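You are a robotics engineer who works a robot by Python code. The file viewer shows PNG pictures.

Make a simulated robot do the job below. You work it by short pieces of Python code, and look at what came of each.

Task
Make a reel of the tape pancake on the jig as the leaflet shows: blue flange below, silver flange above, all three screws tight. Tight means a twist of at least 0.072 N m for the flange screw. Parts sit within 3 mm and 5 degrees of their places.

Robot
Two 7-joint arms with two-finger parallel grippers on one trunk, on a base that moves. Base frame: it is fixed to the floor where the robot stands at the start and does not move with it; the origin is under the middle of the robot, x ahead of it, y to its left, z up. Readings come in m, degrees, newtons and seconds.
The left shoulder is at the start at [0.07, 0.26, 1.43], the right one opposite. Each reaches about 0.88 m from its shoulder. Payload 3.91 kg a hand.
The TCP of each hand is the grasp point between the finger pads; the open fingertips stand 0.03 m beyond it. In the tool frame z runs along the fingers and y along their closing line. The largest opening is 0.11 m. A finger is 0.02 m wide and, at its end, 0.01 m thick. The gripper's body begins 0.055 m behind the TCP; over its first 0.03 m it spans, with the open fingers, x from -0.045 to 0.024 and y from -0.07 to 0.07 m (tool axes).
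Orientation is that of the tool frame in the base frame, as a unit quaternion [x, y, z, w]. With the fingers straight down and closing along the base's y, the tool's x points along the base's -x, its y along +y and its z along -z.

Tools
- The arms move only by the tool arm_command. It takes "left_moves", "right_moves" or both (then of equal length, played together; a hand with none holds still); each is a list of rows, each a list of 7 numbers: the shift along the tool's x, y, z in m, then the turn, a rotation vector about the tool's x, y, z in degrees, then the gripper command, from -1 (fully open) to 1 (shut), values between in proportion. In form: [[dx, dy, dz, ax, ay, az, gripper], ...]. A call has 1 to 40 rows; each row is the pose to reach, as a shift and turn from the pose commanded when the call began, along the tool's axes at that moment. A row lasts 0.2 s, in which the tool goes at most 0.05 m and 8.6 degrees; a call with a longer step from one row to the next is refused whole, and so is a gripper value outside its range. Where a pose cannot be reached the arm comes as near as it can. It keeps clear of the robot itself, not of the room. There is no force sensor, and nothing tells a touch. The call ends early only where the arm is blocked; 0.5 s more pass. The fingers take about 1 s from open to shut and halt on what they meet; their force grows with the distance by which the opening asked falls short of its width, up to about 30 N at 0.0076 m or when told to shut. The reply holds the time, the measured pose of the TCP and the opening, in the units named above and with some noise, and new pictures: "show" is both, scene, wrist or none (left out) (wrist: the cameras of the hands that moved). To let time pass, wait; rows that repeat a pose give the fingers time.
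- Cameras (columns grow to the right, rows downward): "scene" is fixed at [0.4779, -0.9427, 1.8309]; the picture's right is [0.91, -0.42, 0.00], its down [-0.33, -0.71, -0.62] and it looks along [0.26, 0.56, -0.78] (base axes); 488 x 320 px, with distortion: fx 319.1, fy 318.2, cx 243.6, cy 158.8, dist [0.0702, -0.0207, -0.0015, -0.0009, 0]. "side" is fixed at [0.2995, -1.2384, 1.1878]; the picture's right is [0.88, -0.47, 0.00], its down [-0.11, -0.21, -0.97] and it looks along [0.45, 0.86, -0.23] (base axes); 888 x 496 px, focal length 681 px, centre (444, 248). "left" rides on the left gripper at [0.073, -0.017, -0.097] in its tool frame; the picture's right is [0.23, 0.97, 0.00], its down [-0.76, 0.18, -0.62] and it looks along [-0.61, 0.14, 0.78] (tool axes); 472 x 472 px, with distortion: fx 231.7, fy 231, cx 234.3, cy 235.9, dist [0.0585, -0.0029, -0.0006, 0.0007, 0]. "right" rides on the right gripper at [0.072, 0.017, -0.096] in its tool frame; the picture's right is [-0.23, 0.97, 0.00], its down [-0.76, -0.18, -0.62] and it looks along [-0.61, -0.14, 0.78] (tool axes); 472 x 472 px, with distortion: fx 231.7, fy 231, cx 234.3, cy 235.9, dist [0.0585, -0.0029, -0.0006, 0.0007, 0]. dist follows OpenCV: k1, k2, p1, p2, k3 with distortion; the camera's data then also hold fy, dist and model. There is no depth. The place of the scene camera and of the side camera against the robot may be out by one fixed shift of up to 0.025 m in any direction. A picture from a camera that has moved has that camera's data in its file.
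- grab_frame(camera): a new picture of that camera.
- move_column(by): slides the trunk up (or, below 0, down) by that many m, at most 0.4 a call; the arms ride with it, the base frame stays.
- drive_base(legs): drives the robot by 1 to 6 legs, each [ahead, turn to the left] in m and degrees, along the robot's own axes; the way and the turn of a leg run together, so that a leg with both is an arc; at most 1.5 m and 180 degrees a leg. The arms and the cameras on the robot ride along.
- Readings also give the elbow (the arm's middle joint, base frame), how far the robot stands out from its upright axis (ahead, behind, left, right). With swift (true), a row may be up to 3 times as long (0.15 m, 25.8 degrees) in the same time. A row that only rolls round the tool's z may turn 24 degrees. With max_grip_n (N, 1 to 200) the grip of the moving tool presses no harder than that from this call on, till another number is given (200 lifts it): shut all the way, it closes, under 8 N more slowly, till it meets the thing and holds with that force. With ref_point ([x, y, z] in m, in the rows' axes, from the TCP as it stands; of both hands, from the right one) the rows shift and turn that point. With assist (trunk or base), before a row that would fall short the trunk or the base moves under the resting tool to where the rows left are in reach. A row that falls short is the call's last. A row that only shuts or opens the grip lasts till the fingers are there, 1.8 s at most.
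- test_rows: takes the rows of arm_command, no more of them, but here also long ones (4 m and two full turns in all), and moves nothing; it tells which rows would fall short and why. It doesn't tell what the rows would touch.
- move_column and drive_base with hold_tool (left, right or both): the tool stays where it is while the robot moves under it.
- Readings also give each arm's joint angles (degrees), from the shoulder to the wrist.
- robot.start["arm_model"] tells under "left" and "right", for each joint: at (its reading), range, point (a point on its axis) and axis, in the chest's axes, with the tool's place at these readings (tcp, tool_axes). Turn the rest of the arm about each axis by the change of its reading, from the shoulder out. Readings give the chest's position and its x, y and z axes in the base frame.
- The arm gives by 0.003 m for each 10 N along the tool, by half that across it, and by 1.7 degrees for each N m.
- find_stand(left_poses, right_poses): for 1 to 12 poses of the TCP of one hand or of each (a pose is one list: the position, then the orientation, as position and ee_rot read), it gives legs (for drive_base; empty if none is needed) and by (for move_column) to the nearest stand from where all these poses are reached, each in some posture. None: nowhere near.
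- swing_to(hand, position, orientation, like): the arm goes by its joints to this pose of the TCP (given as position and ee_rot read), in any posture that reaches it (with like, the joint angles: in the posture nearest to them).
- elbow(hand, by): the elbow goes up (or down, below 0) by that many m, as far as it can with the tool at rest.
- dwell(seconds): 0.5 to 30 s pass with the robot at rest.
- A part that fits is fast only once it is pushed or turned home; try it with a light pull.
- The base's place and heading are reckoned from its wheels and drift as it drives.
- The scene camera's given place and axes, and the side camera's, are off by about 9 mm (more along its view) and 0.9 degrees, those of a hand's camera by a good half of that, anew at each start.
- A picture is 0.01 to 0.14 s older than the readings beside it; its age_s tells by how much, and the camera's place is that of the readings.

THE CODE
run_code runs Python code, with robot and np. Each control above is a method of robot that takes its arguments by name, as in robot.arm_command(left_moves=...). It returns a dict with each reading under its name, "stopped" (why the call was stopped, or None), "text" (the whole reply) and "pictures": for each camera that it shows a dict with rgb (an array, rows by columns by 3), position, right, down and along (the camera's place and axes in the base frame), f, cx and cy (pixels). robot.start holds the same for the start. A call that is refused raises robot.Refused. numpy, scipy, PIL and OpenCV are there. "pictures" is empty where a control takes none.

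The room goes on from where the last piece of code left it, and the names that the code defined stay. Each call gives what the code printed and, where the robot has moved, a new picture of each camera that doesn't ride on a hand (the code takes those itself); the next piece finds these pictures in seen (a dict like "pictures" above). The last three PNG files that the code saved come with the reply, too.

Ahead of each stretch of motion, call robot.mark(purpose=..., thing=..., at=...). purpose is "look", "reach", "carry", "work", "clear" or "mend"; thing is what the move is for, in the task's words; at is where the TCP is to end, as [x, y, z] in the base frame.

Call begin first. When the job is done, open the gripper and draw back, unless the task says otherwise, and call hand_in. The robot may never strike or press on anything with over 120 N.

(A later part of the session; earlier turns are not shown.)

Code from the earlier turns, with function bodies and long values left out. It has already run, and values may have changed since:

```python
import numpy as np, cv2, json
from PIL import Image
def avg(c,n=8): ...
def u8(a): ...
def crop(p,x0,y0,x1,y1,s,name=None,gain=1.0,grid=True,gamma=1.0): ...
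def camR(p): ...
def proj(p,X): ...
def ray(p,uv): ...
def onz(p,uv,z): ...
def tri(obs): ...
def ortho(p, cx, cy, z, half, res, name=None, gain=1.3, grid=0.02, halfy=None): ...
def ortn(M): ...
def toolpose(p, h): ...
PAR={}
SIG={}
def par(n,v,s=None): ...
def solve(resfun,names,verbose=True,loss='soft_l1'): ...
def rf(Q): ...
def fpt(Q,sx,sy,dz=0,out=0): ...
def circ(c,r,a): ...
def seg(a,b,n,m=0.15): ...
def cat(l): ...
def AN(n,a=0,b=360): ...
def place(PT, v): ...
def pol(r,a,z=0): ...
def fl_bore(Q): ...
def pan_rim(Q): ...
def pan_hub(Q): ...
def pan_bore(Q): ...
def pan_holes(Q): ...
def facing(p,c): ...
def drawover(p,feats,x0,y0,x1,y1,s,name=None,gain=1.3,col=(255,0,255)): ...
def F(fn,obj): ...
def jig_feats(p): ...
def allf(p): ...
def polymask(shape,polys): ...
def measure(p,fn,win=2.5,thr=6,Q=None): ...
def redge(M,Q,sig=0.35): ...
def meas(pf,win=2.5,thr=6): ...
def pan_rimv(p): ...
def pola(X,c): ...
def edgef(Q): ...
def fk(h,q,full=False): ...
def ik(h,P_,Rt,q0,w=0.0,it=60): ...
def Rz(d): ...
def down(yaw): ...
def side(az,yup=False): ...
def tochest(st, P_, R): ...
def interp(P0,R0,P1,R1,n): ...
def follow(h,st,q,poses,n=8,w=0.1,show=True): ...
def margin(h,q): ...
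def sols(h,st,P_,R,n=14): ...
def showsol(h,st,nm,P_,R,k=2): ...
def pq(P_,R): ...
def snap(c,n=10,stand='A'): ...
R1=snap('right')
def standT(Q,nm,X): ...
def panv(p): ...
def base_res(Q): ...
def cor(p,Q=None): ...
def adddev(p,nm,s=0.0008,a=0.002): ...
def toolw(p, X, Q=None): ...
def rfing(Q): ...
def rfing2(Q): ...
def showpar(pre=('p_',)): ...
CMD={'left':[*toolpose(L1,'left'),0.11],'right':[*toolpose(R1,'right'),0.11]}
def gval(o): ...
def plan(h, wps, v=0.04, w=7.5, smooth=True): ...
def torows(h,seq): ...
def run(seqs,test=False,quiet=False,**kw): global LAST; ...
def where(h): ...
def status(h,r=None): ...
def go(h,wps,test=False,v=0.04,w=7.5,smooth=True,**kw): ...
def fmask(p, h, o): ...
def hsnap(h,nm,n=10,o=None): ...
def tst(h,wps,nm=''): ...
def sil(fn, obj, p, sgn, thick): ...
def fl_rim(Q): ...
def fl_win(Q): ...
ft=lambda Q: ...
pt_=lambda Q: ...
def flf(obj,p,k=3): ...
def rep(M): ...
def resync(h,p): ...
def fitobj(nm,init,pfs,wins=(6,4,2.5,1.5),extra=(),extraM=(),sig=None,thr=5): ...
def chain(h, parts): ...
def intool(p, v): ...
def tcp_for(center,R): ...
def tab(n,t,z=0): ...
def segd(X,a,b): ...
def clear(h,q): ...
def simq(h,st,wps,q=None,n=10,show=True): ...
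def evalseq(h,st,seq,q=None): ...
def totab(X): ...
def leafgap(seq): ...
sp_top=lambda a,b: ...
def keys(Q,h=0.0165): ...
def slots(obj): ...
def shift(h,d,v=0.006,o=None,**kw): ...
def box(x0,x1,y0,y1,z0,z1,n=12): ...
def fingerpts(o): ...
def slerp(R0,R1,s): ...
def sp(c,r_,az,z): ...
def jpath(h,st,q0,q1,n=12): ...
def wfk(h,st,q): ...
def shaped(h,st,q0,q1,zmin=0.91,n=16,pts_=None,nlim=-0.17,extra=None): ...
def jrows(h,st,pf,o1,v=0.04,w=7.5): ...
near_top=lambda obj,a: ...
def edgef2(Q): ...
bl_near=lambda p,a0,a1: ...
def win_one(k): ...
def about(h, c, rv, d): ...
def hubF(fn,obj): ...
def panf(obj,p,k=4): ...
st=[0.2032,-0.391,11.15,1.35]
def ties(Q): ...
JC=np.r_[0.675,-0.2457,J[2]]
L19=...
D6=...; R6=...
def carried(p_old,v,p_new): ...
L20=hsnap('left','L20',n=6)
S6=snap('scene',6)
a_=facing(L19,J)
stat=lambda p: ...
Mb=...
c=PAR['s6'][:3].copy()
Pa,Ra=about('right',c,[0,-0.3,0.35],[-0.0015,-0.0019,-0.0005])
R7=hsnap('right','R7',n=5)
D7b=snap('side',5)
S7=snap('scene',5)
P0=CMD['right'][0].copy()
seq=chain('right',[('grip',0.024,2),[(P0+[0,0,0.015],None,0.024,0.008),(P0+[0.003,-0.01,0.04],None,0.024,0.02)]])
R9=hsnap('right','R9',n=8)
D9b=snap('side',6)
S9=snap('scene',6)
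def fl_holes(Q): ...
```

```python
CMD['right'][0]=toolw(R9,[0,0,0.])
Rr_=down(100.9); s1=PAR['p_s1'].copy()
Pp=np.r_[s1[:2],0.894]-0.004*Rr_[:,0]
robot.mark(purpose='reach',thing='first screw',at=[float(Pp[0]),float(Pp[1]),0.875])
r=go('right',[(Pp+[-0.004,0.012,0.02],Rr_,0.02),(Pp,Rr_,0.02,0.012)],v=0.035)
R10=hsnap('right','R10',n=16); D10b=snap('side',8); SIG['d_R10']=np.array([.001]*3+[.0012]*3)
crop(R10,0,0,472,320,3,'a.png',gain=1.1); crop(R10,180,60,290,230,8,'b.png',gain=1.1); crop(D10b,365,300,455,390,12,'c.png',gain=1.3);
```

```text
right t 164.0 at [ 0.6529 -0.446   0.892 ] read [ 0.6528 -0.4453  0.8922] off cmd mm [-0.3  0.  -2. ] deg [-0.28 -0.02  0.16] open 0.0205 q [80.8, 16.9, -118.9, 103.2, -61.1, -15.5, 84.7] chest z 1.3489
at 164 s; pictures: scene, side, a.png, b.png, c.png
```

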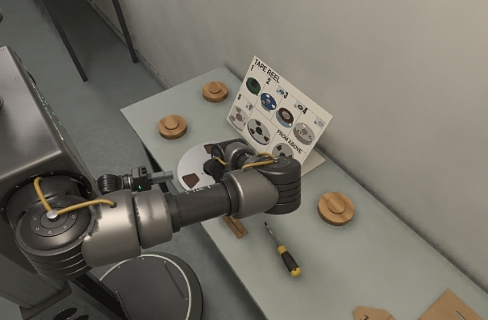

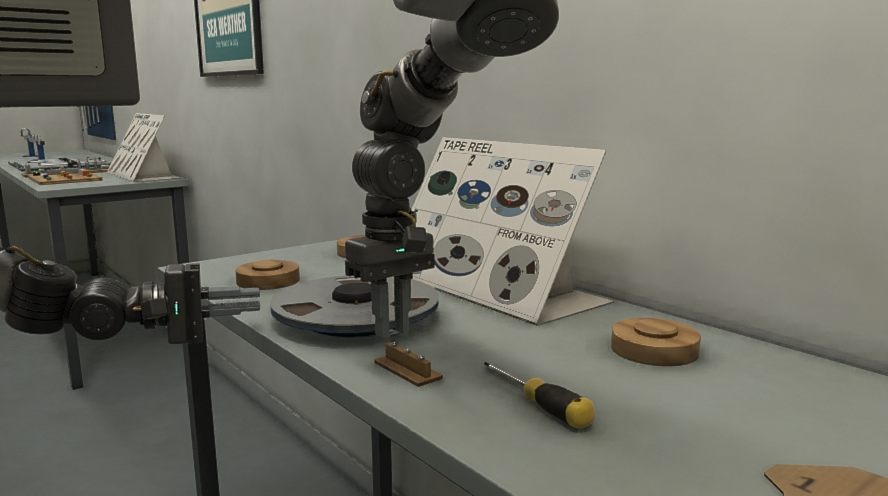

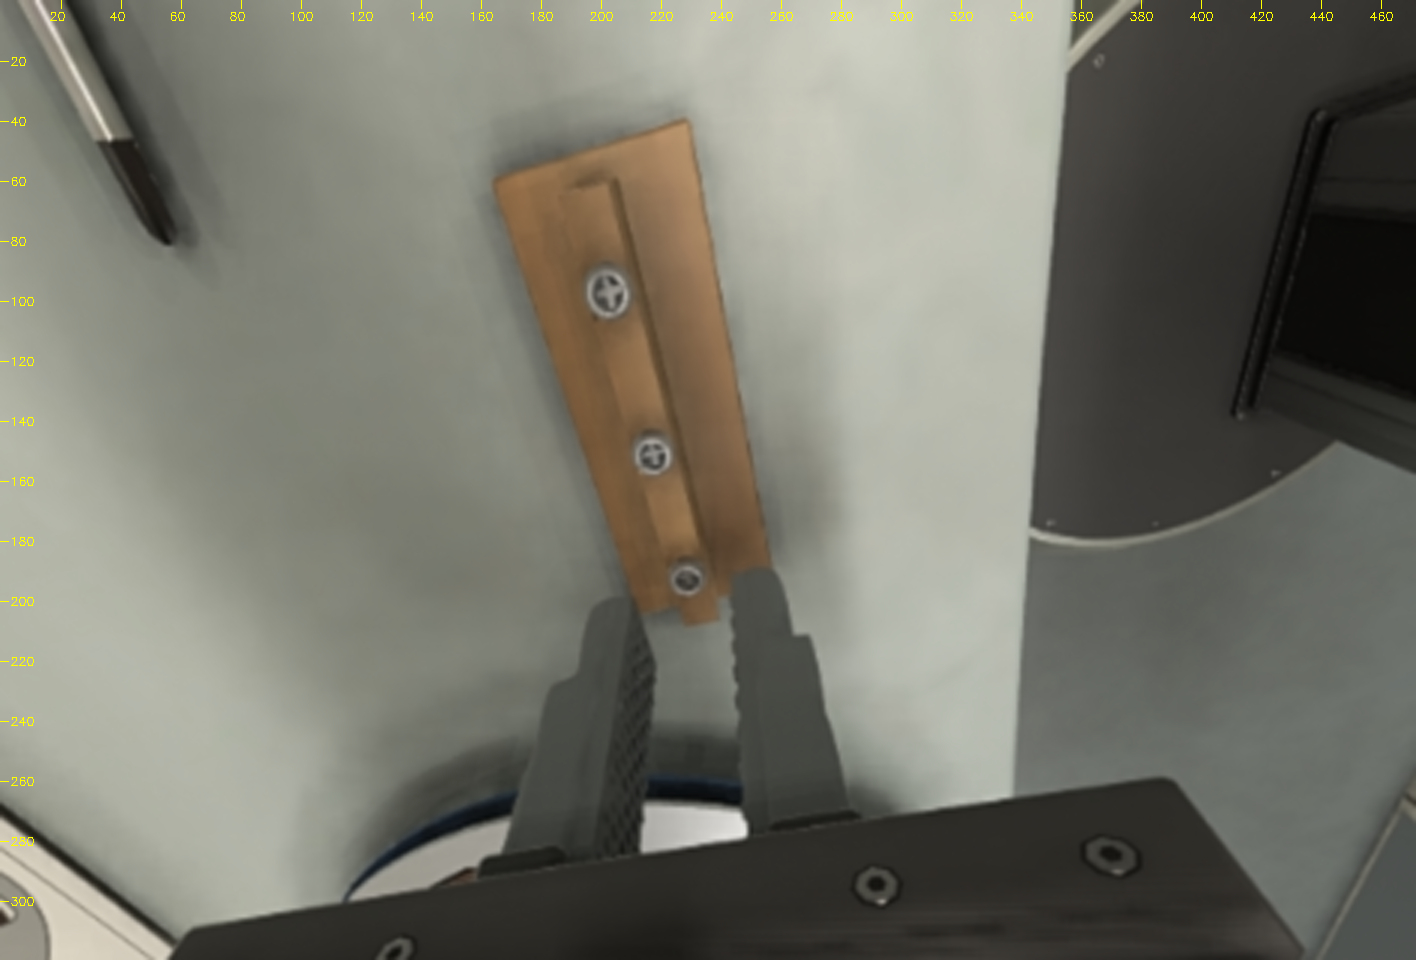

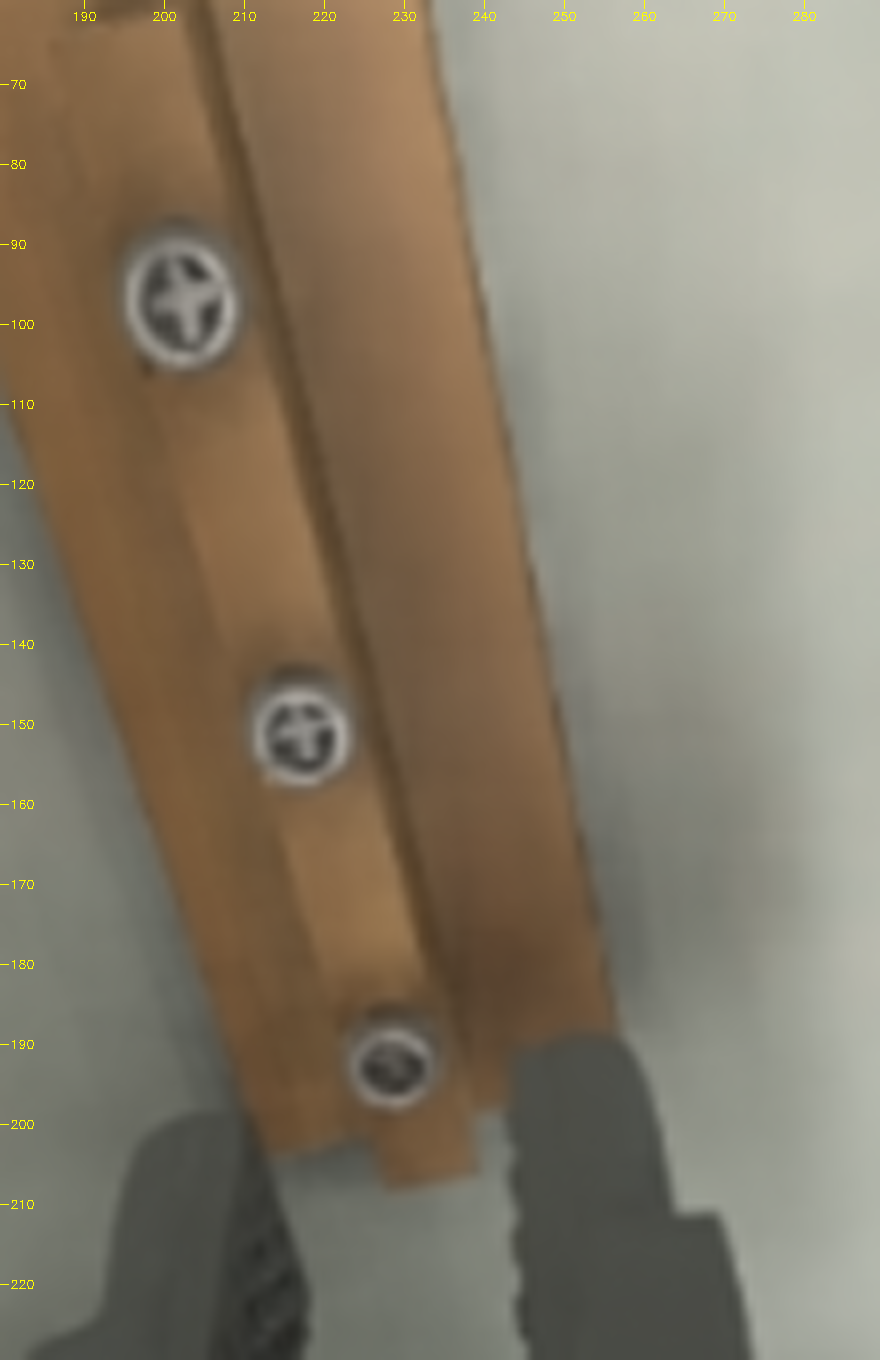

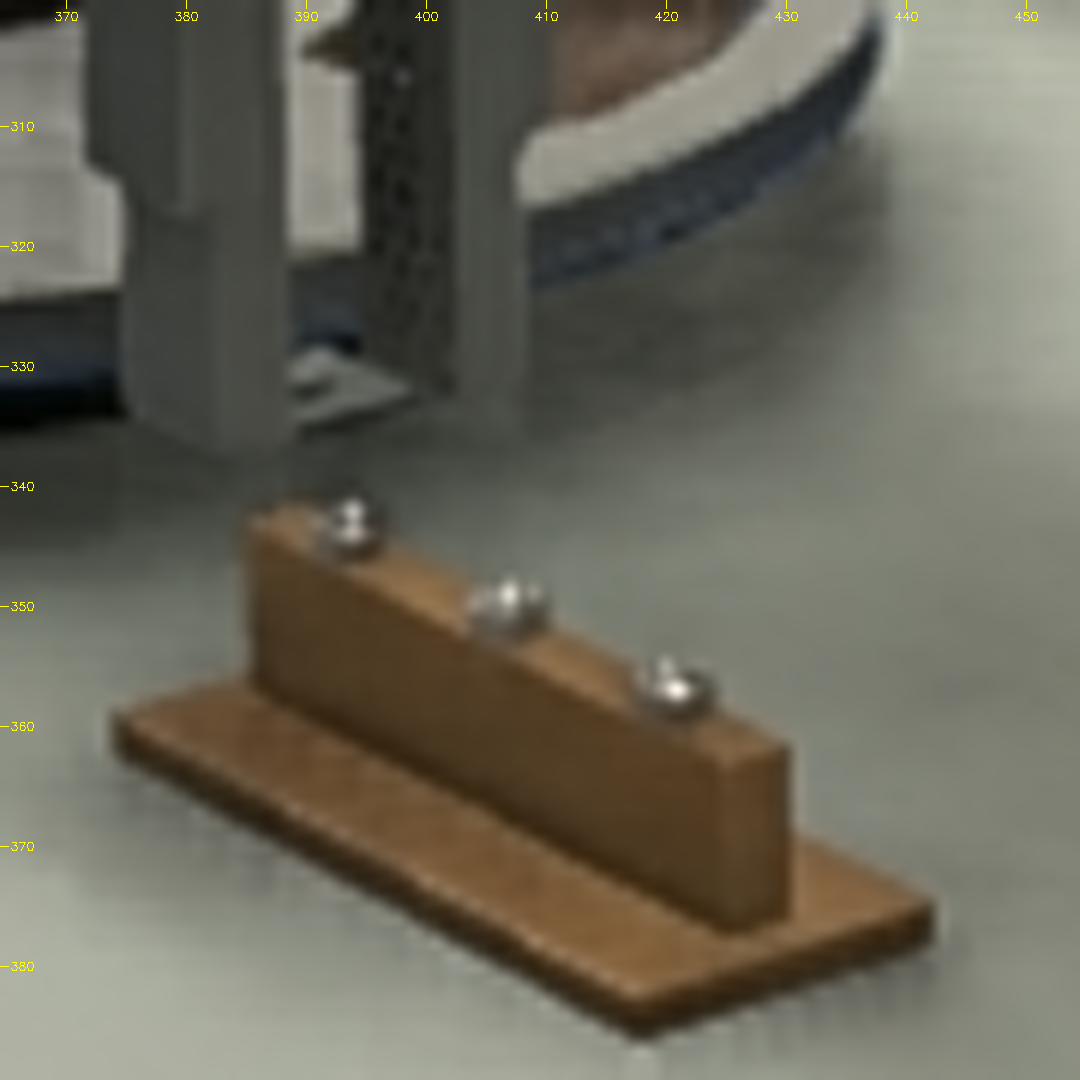

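```python
par('rack',[0.6594,-0.4793,0.846,np.radians(100.6)],[.01,.01,.01,.1])   # centre of rail top
par('rackd',[0.045,0.0045,0.046,0.017,0.0225,0.004],[.01,.003,.01,.005,.005,.002]) # rail half length, half width, base half length, half width, rail height, base thickness
par('head',[0.004,0.0015,0.03],[.001,.002,.002])  # radius, height of widest seen rim, spacing
def rk(fn): return lambda Q:place(fn(Q),Q['rack'])
def rect(a,b,z,sides,n=10):
    c=[(a,b),(-a,b),(-a,-b),(a,-b)]
    return cat([seg([*c[i],z],[*c[(i+1)%4],z],n if i%2==0 else 4,0.1 if i%2==0 else 0.25) for i in sides])
# sides: 0 = front long (towards robot), 1 = right end, 2 = back long, 3 = left end
railtop=lambda s:rk(lambda Q:rect(Q['rackd'][0],Q['rackd'][1],0,s,16))
railbot=lambda s:rk(lambda Q:rect(Q['rackd'][0],Q['rackd'][1],-Q['rackd'][4],s))
basetop=lambda s:rk(lambda Q:rect(Q['rackd'][2],Q['rackd'][3],-Q['rackd'][4],s))
basebot=lambda s:rk(lambda Q:rect(Q['rackd'][2],Q['rackd'][3],-Q['rackd'][4]-Q['rackd'][5],s))
heads=rk(lambda Q:cat([circ([k*Q['head'][2],0,Q['head'][1]],Q['head'][0],AN(16)) for k in(-1,0,1)]))
corn={'D':[((-1,1,'rail',0),(424.7,363.0)),((-1,-1,'rail',0),(430.3,361.7)),((1,1,'rail',0),(385.2,342.8)),((-1,1,'rail',1),(425,377.3)),((1,1,'rail',1),(385.5,356.3)),
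      ((1,1,'base',1),(373.8,359)),((-1,1,'base',1),(418,382.5)),((-1,-1,'base',1),(442.2,374.7)),((-1,1,'base',2),(418,386))],
      'R':[((-1,-1,'base',1),(164,60.3)),((-1,1,'base',1),(229,39.5)),((1,-1,'rail',0),(227.5,208.6)),((1,1,'rail',0),(239.6,206.3)),((-1,1,'rail',0),(202.2,61.3))]}
def cpt(Q,k):
    sx,sy,w,l=k; d=Q['rackd']; a,b=(d[0],d[1]) if w=='rail' else (d[2],d[3]); z=[0,-d[4],-d[4]-d[5]][l]
    return place((np.array([[sx*a,sy*b,z]]),np.zeros((1,3))),Q['rack'])[0]
def rcorn(Q): return np.concatenate([(proj(cor(p,Q),cpt(Q,k))[0]-uv)/0.5 for p,n in((D10b,'D'),(R10,'R')) for k,uv in corn[n]])
solve(rcorn,['rack','rackd','d_R10'],verbose=False)
top_near=sil(lambda Q:circ([0,0,0],Q['fld'][0],AN(60,240,330)-Q['b11'][3]),'b11',R10,1,ft)
for w in (2,1.3):
    Mr=meas([(R10,[railtop([0,2,3]),basetop([1,2]),basebot([0]),heads,edgef2,top_near]),(D10b,[railtop([0,2]),basebot([0,1]),railbot([0])]),(R1,[basetop([1,2]),heads])],w,2.5)
    solve(lambda Q:np.concatenate([rcorn(Q),redge(Mr,Q,0.5),[(Q['rack'][2]-Q['rackd'][4]-Q['rackd'][5]-Q['tz'][0])/0.0005]]),['rack','rackd','head','d_R10'],verbose=w<2,loss='cauchy')
rep(Mr); print(toolw(R10,[0,0,0.]))
a=drawover(R10,[railtop([0,1,2,3]),basetop([0,1,2,3]),heads],160,30,270,220,6,gain=1.3); b=drawover(D10b,[railtop([0,1,2,3]),basetop([0,1,2,3]),heads,toolw(R10,fingerpts(.0205))],365,300,460,395,12,gain=1.3)
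Image.fromarray(np.hstack([a,b])).save('a.png')
```

```text
rack [ 0.66   -0.4784  0.8448  1.7635] +- [0.0001 0.0002 0.0002 0.0019]
rackd [0.0446 0.0045 0.0496 0.02   0.0198 0.0054] +- [0.0002 0.0001 0.0002 0.0001 0.0003 0.0003]
head [0.0035 0.0017 0.0299] +- [0.0001 0.0004 0.0001]
d_R10 [ 0.0004  0.0001 -0.      0.0001 -0.0008  0.0011] +- [0.0001 0.0002 0.0004 0.0012 0.0011 0.001 ]
R10 27 0.02 0.09; R10 13 0.08 0.15; R10 10 -0.11 0.14; R10 44 0.13 0.32; R10 20 -0.03 0.26; side 30 -0.07 0.12; side 14 -0.05 0.08; side 10 0.08 0.11; R1 13 -0.16 0.16; R1 47 -0.26 0.42; 
[ 0.6534 -0.4459  0.892 ]
at 164 s; pictures: a.png
```

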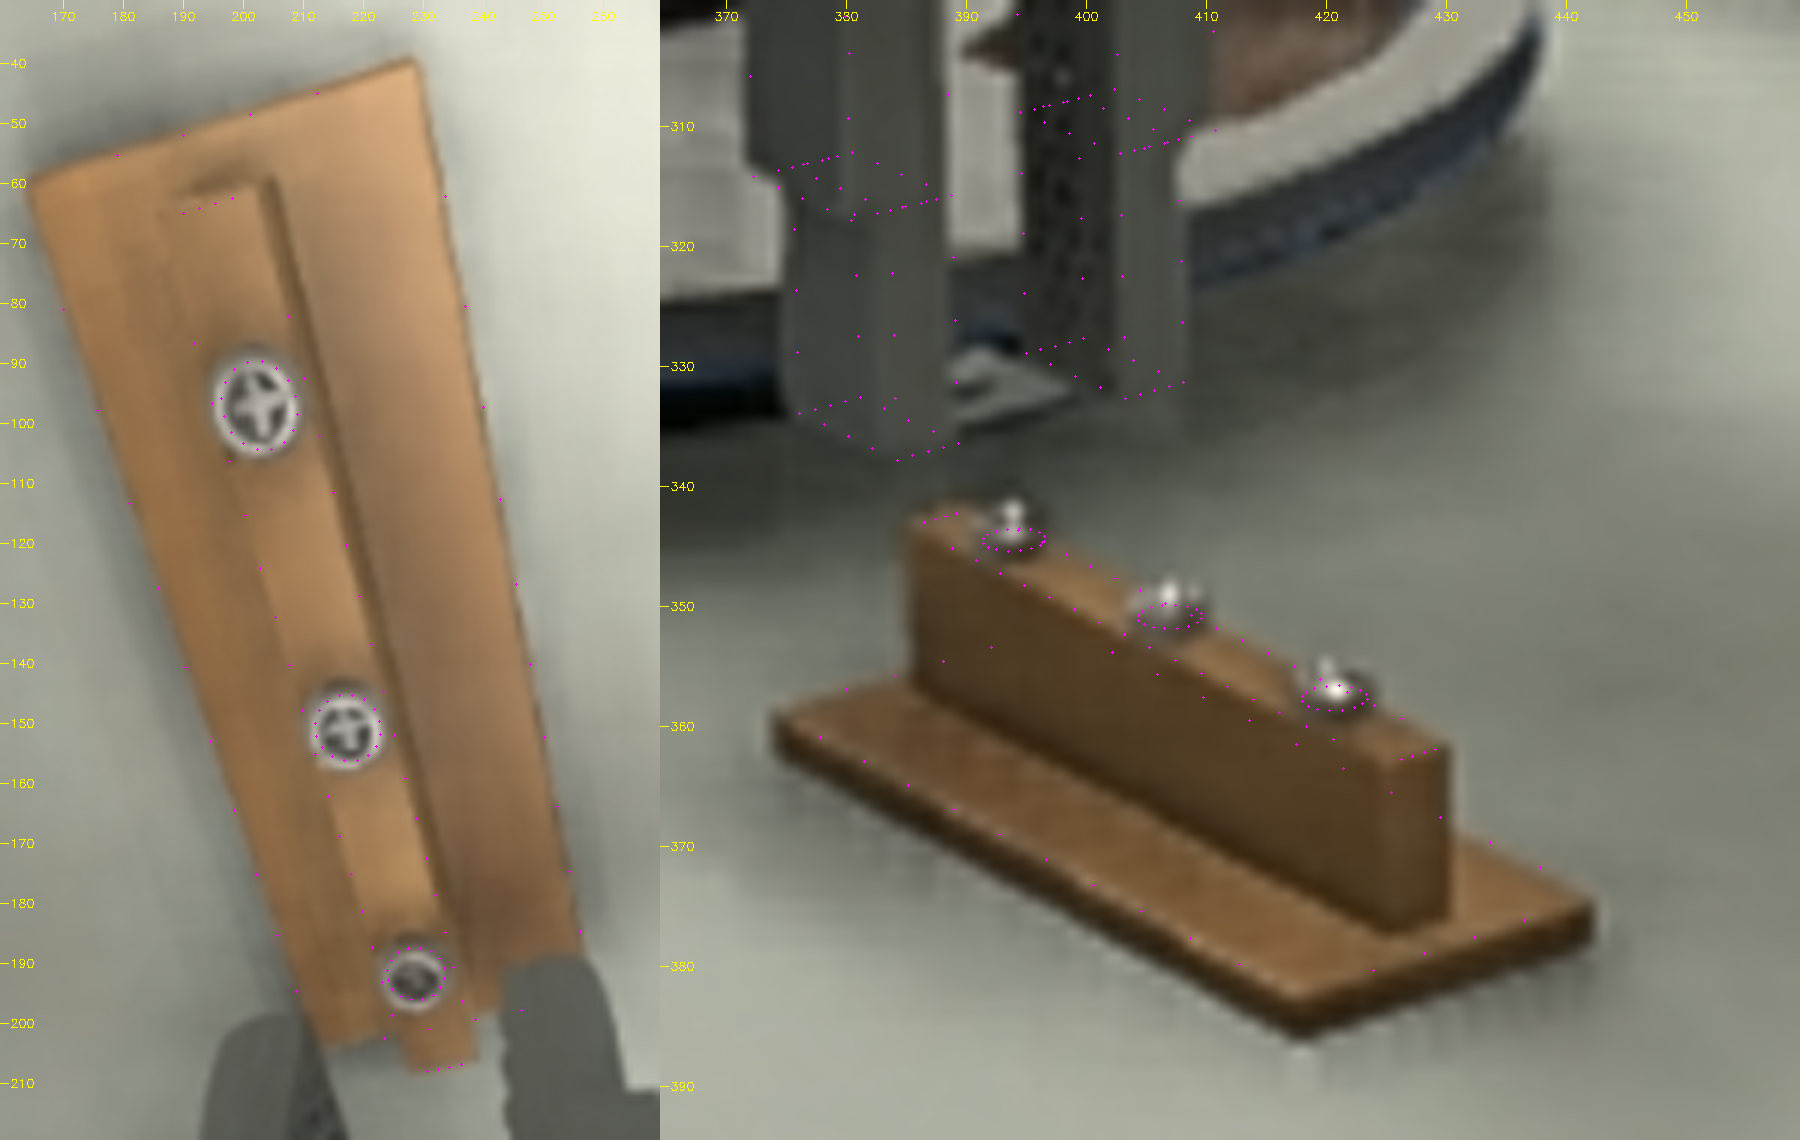

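```python
def screwpos(k): return place((np.array([[k*PAR['head'][2],0,0.]]),np.zeros((1,3))),PAR['rack'])[0][0]
CMD['right'][0]=toolw(R10,[0,0,0.])
Rk_=down(191.0); s1=screwpos(1); print(s1)
Pp=s1+[0,0,0.0298+0.007]-0.004*Rk_[:,0]
seq=plan('right',[(Pp+[0,0,0.004],Rk_,0.016),(Pp,Rk_,0.016,0.004)],w=8)
e=evalseq('right',st,seq); print(e[:3],e[3][-1])
r=run({'right':seq})
R11=hsnap('right','R11',n=12); D11b=snap('side',6); SIG['d_R11']=np.array([.001]*3+[.0012]*3)
RKF=[railtop([0,1,2,3]),basetop([0,1,2,3]),heads]
a=drawover(R11,RKF,130,130,330,260,6,gain=1.3); b=drawover(D11b,RKF+[toolw(R11,fingerpts(.016))],365,310,425,375,12,gain=1.3)
Image.fromarray(np.hstack([a,b])).save('a.png')
```

```text
[ 0.6543 -0.4491  0.8448]
(np.float64(5.17084928736846e-07), np.float64(15.161177422958758), array([0.1717, 0.1624])) [  85.9564   12.5432 -131.8388  103.5481  -48.7775  -13.0198   -2.2514]
right t 167.2 at [ 0.6506 -0.4493  0.8844] read [ 0.6496 -0.4486  0.8843] off cmd mm [0.2 0.5 2.8] deg [-0.04  0.05  0.  ] open 0.0164 q [83.1, 15.3, -125.1, 103.7, -55.2, -14.5, -3.9] chest z 1.3479
at 167 s; pictures: scene, side, a.png
```

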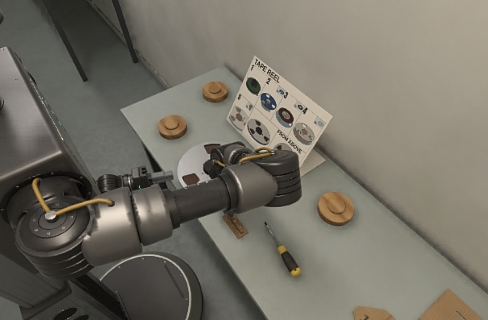

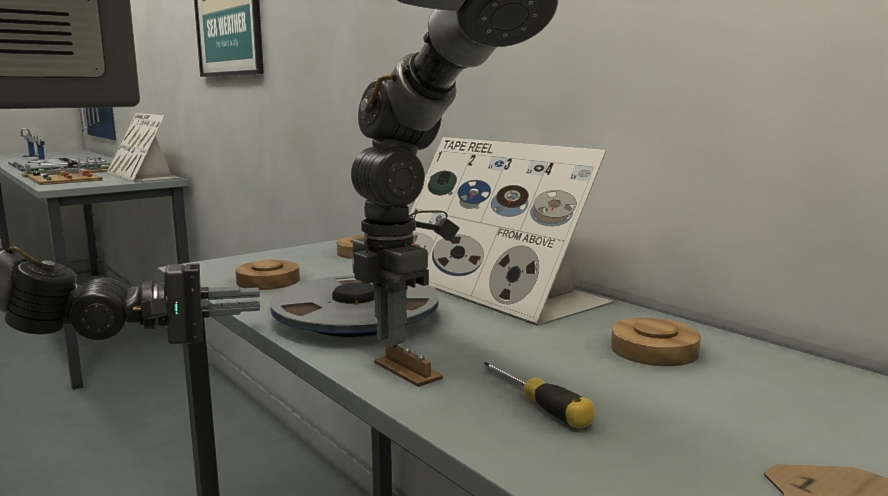

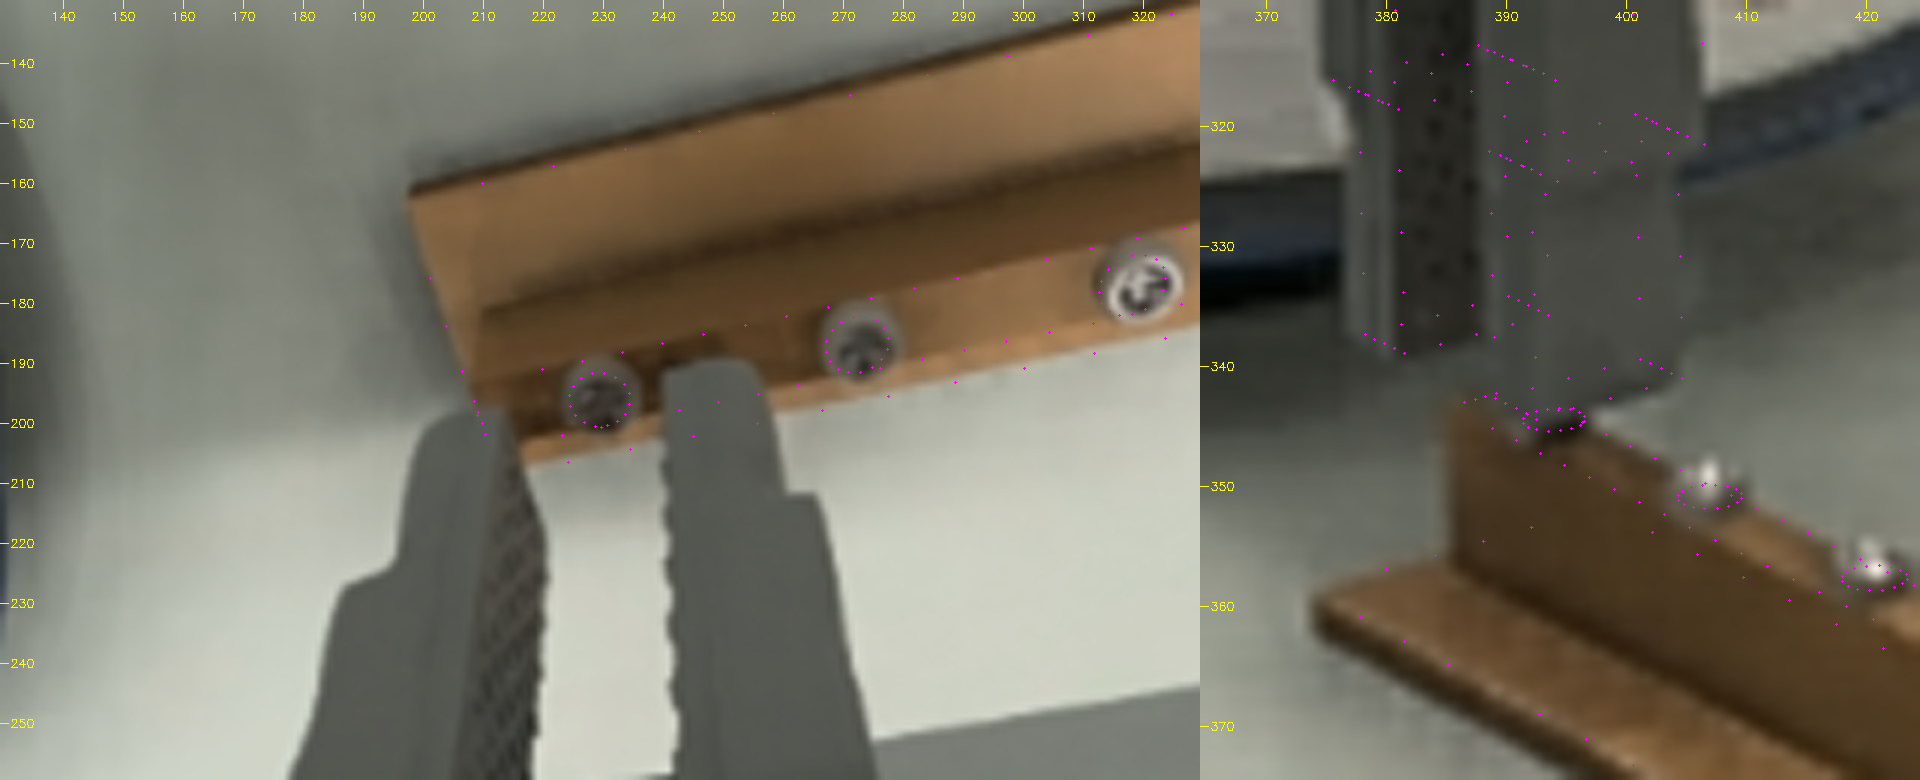

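```python
def fitdev(p,feats,wins=(3,2,1.3),thr=2.5,show=True,extra=None):
    for w in wins:
        M=meas([(p,feats)],w,thr); solve(lambda Q:np.concatenate([redge(M,Q,0.5)]+([extra(Q)] if extra else [])),['d_'+p['dev']],verbose=False,loss='cauchy')
    if show: rep(M); print('dev',PAR['d_'+p['dev']],'TCP',toolw(p,[0,0,0.]))
    return M
def totool(p,X):
    o=toolw(p,[0,0,0.]); Rt=(toolw(p,np.eye(3))-o).T; return (np.asarray(X)-o)@Rt
RKB=[railtop([0,2]),basetop([1,3]),basebot([2]),railbot([2]),edgef2]
fitdev(R11,RKB+[sil(lambda Q:circ([0,0,0],Q['fld'][0],AN(60,200,360)-Q['top'][3]),'top',R11,1,ft)][:0])
print('screw in tool',totool(R11,s1))
CMD['right'][0]=toolw(R11,[0,0,0.])
Pg=s1+[0,0,0.0298-0.0008]-0.004*Rk_[:,0]
seq=chain('right',[[(Pg,None,0.016,0.0025)]])
r=run({'right':seq})
R12=hsnap('right','R12',n=8); D12b=snap('side',6); SIG['d_R12']=np.array([.001]*3+[.0012]*3)
fitdev(R12,RKB); print('screw in tool',totool(R12,s1))
a=drawover(R12,RKF,130,130,330,260,6,gain=1.5); b=drawover(D12b,RKF+[toolw(R12,fingerpts(.016))],365,310,425,375,12,gain=1.5)
Image.fromarray(np.hstack([a,b])).save('a.png')
```

```text
R11 27 -0.01 0.20; R11 4 0.02 0.09; R11 10 0.06 0.09; R11 6 0.13 0.76; R11 11 -0.70 0.70; 
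dev [-0.0008  0.0004 -0.0013 -0.0017 -0.0012 -0.002 ] TCP [ 0.6498 -0.4489  0.8831]
screw in tool [0.0044 0.0009 0.0383]
right t 168.6 at [ 0.6504 -0.4506  0.8763] read [ 0.6496 -0.4508  0.8752] off cmd mm [ 0.1 -0.8  2.5] deg [-0.04  0.03 -0.12] open 0.0163 q [82.2, 15.4, -125.4, 102.4, -54.5, -14.9, -4.9] chest z 1.3481
R12 20 -0.05 0.13; R12 4 -0.41 0.41; R12 10 -0.02 0.07; R12 7 -0.63 0.90; R12 10 0.45 0.45; 
dev [ 0.0007  0.0004 -0.0002  0.0016  0.0011  0.0014] TCP [ 0.6511 -0.4502  0.8761]
screw in tool [ 0.0034 -0.0005  0.0313]
at 169 s; pictures: scene, side, a.png
```

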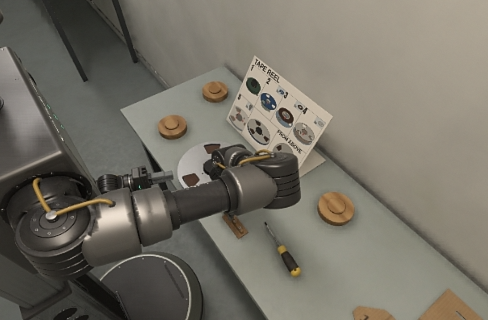

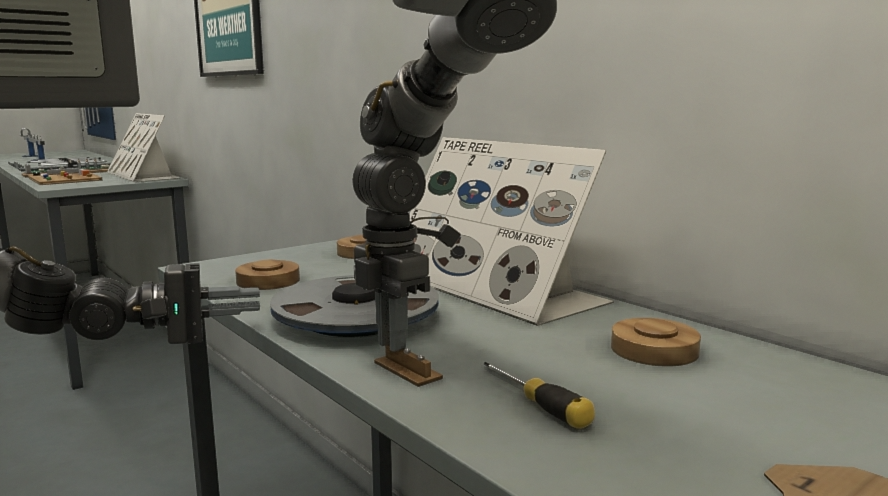

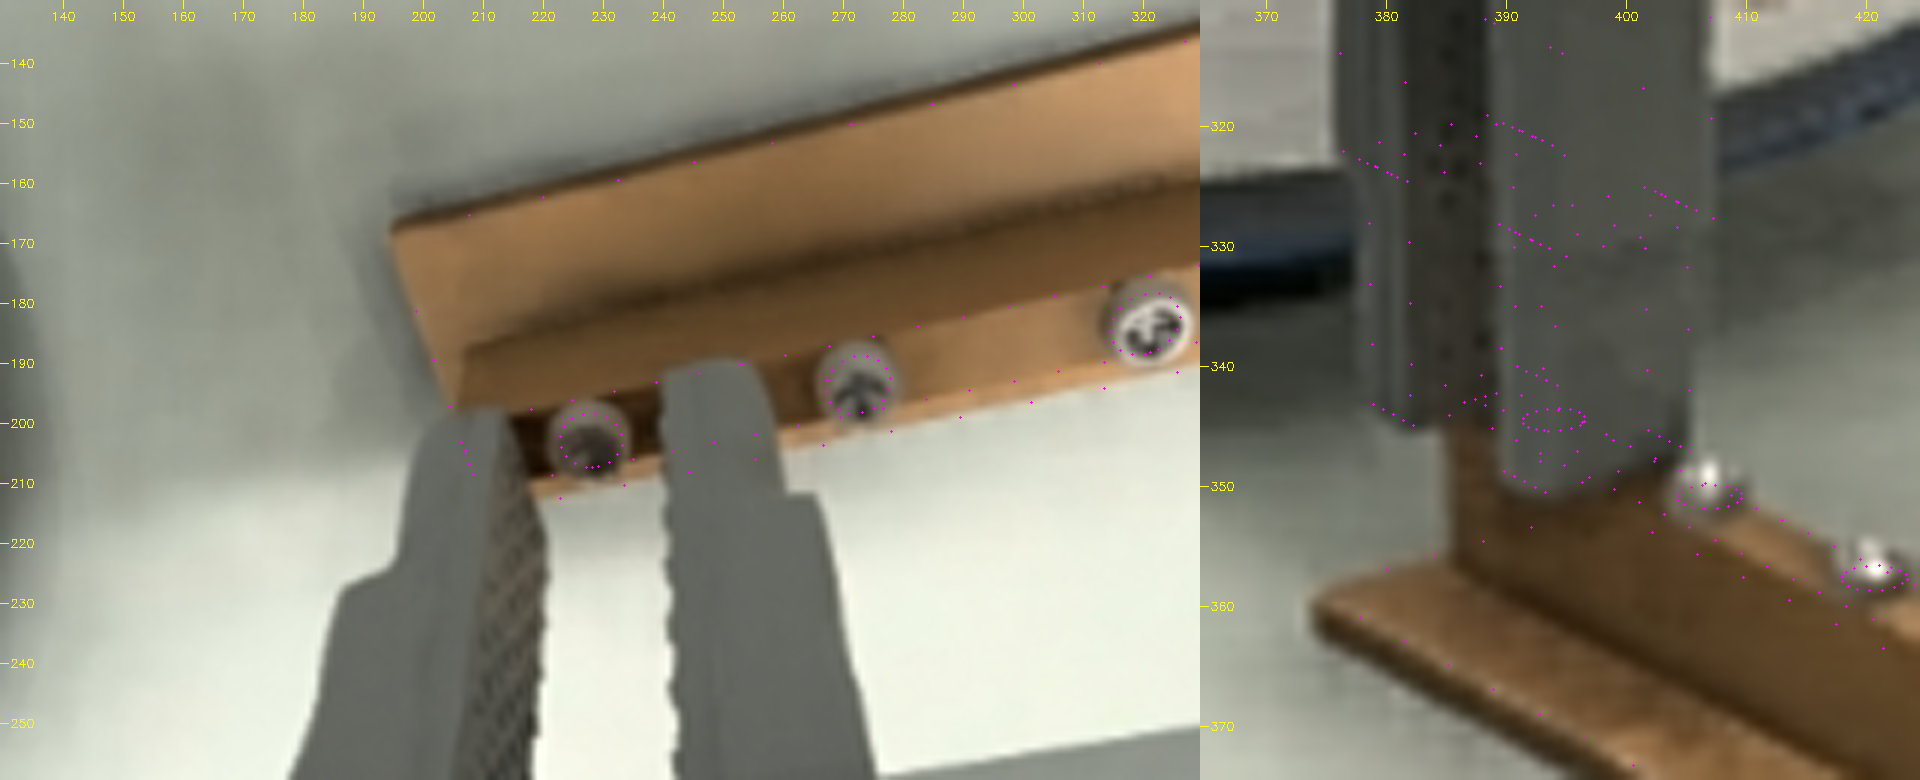

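```python
P0=CMD['right'][0]+np.array([0,0.0004,-0.0007])
r=run({'right':[(P0,Rk_,0.0)]*4},max_grip_n=10)
if not r['stopped'] and 0.005<r['right_opening']<0.0095:
    H=[PAR['top'][:3]+pol(PAR['hol'][0],np.radians(190.85+120*k)) for k in range(3)]; print(H)
    robot.mark(purpose='carry',thing='first screw',at=[float(x) for x in H[0]+[0,0,0.034]])
    r=go('right',[(P0+[0,0,0.012],None,0.0,0.003),(P0+[0,0,0.028],None,0.0,0.008)])
    R13=hsnap('right','R13',n=8); D13=snap('side',6); SIG['d_R13']=np.array([.001]*3+[.0012]*3)
    a=crop(R13,195,160,275,240,12,gain=1.5); b=crop(D13,365,295,435,375,12,gain=1.5)
    Image.fromarray(np.hstack([a,b])).save('a.png')
```

```text
right t 170.4 at [ 0.6495 -0.4509  0.8764] read [ 0.6496 -0.4505  0.8752] off cmd mm [-0.9 -1.5  3.3] deg [ 0.02 -0.25 -0.15] open 0.0081 q [82.1, 15.4, -125.4, 102.6, -54.5, -15.3, -4.8] chest z 1.3479
[array([ 0.6286, -0.2549,  0.8565]), array([ 0.7065, -0.2819,  0.8565]), array([ 0.691 , -0.201 ,  0.8565])]
right t 172.3 at [ 0.6508 -0.4493  0.9002] read [ 0.652  -0.4487  0.8994] off cmd mm [ 0.4  0.1 -1. ] deg [-0.01 -0.19 -0.22] open 0.008 q [84.9, 16.0, -124.0, 105.9, -56.8, -14.1, -2.4] chest z 1.3472
at 172 s; pictures: scene, side, a.png
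```

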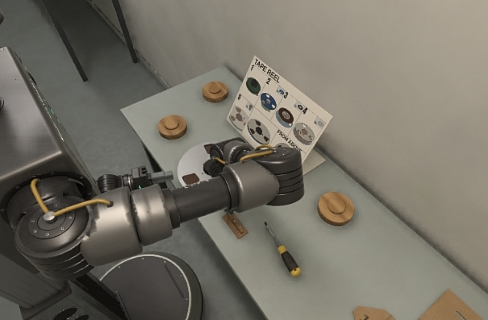

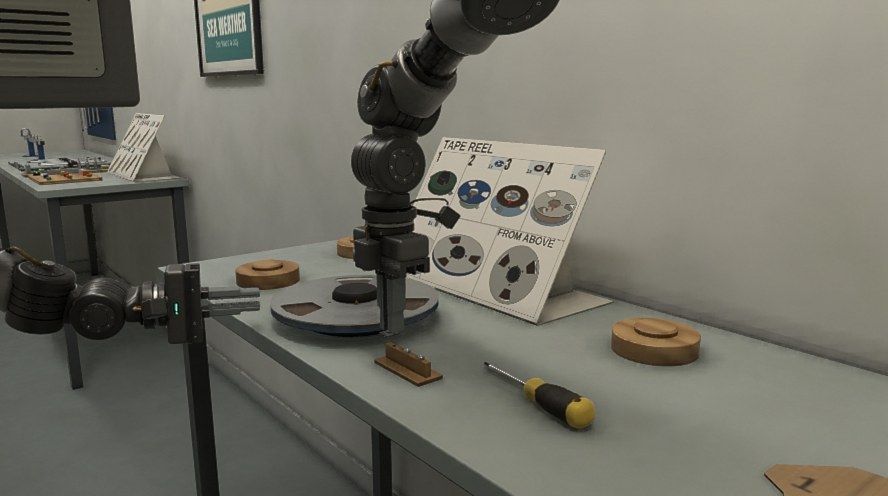

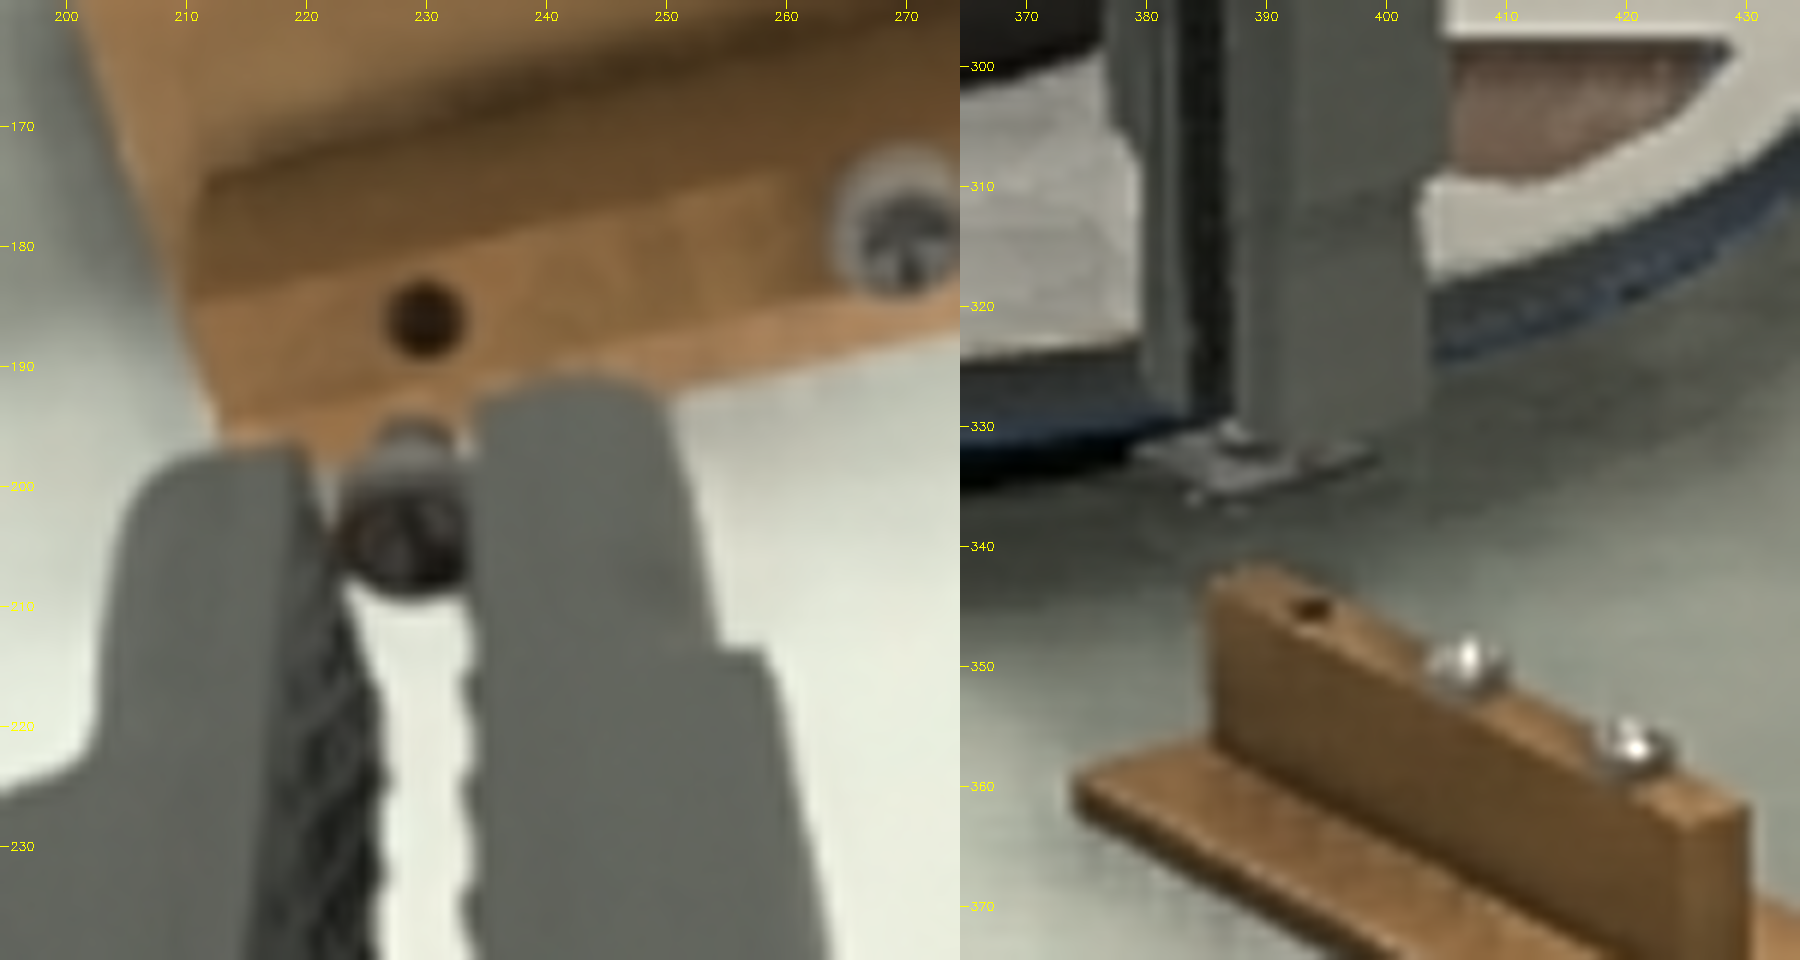

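```python
sT=np.array([0.0036,0,0.039])
CMD['right'][0]=np.array([0.6510,-0.4492,0.9005])
Ph=H[0]+[0,0,0.005]-Rk_@sT
seq=plan('right',[(CMD['right'][0]+[-0.003,0.02,0.012],None,0.0,0.02),(Ph+[0,-0.015,0.008],None,0.0),(Ph,None,0.0,0.008)],v=0.035)
r=run({'right':seq})
R14=hsnap('right','R14',n=8); L21=hsnap('left','L21',n=8); D14b=snap('side',6)
for p in (R14,L21): SIG['d_'+p['dev']]=np.array([.001]*3+[.0012]*3)
a=crop(R14,195,160,275,240,10,gain=1.5); b=crop(L21,200,110,280,190,10,gain=1.3)
Image.fromarray(np.hstack([a,b])).save('a.png'); a=crop(D14b,305,275,365,315,14,gain=1.3); b=crop(R14,0,0,472,280,2,gain=1.1);Image.fromarray(np.hstack([a,b])).save('b.png')
```

```text
right t 175.0 at [ 0.6261 -0.2544  0.9006] read [ 0.626  -0.2545  0.8998] off cmd mm [1.  1.2 0.2] deg [-0.03 -0.19 -0.23] open 0.008 q [80.7, -12.1, -118.9, 78.2, -61.9, -3.7, 2.0] chest z 1.3518
at 175 s; pictures: scene, side, a.png, b.png
```

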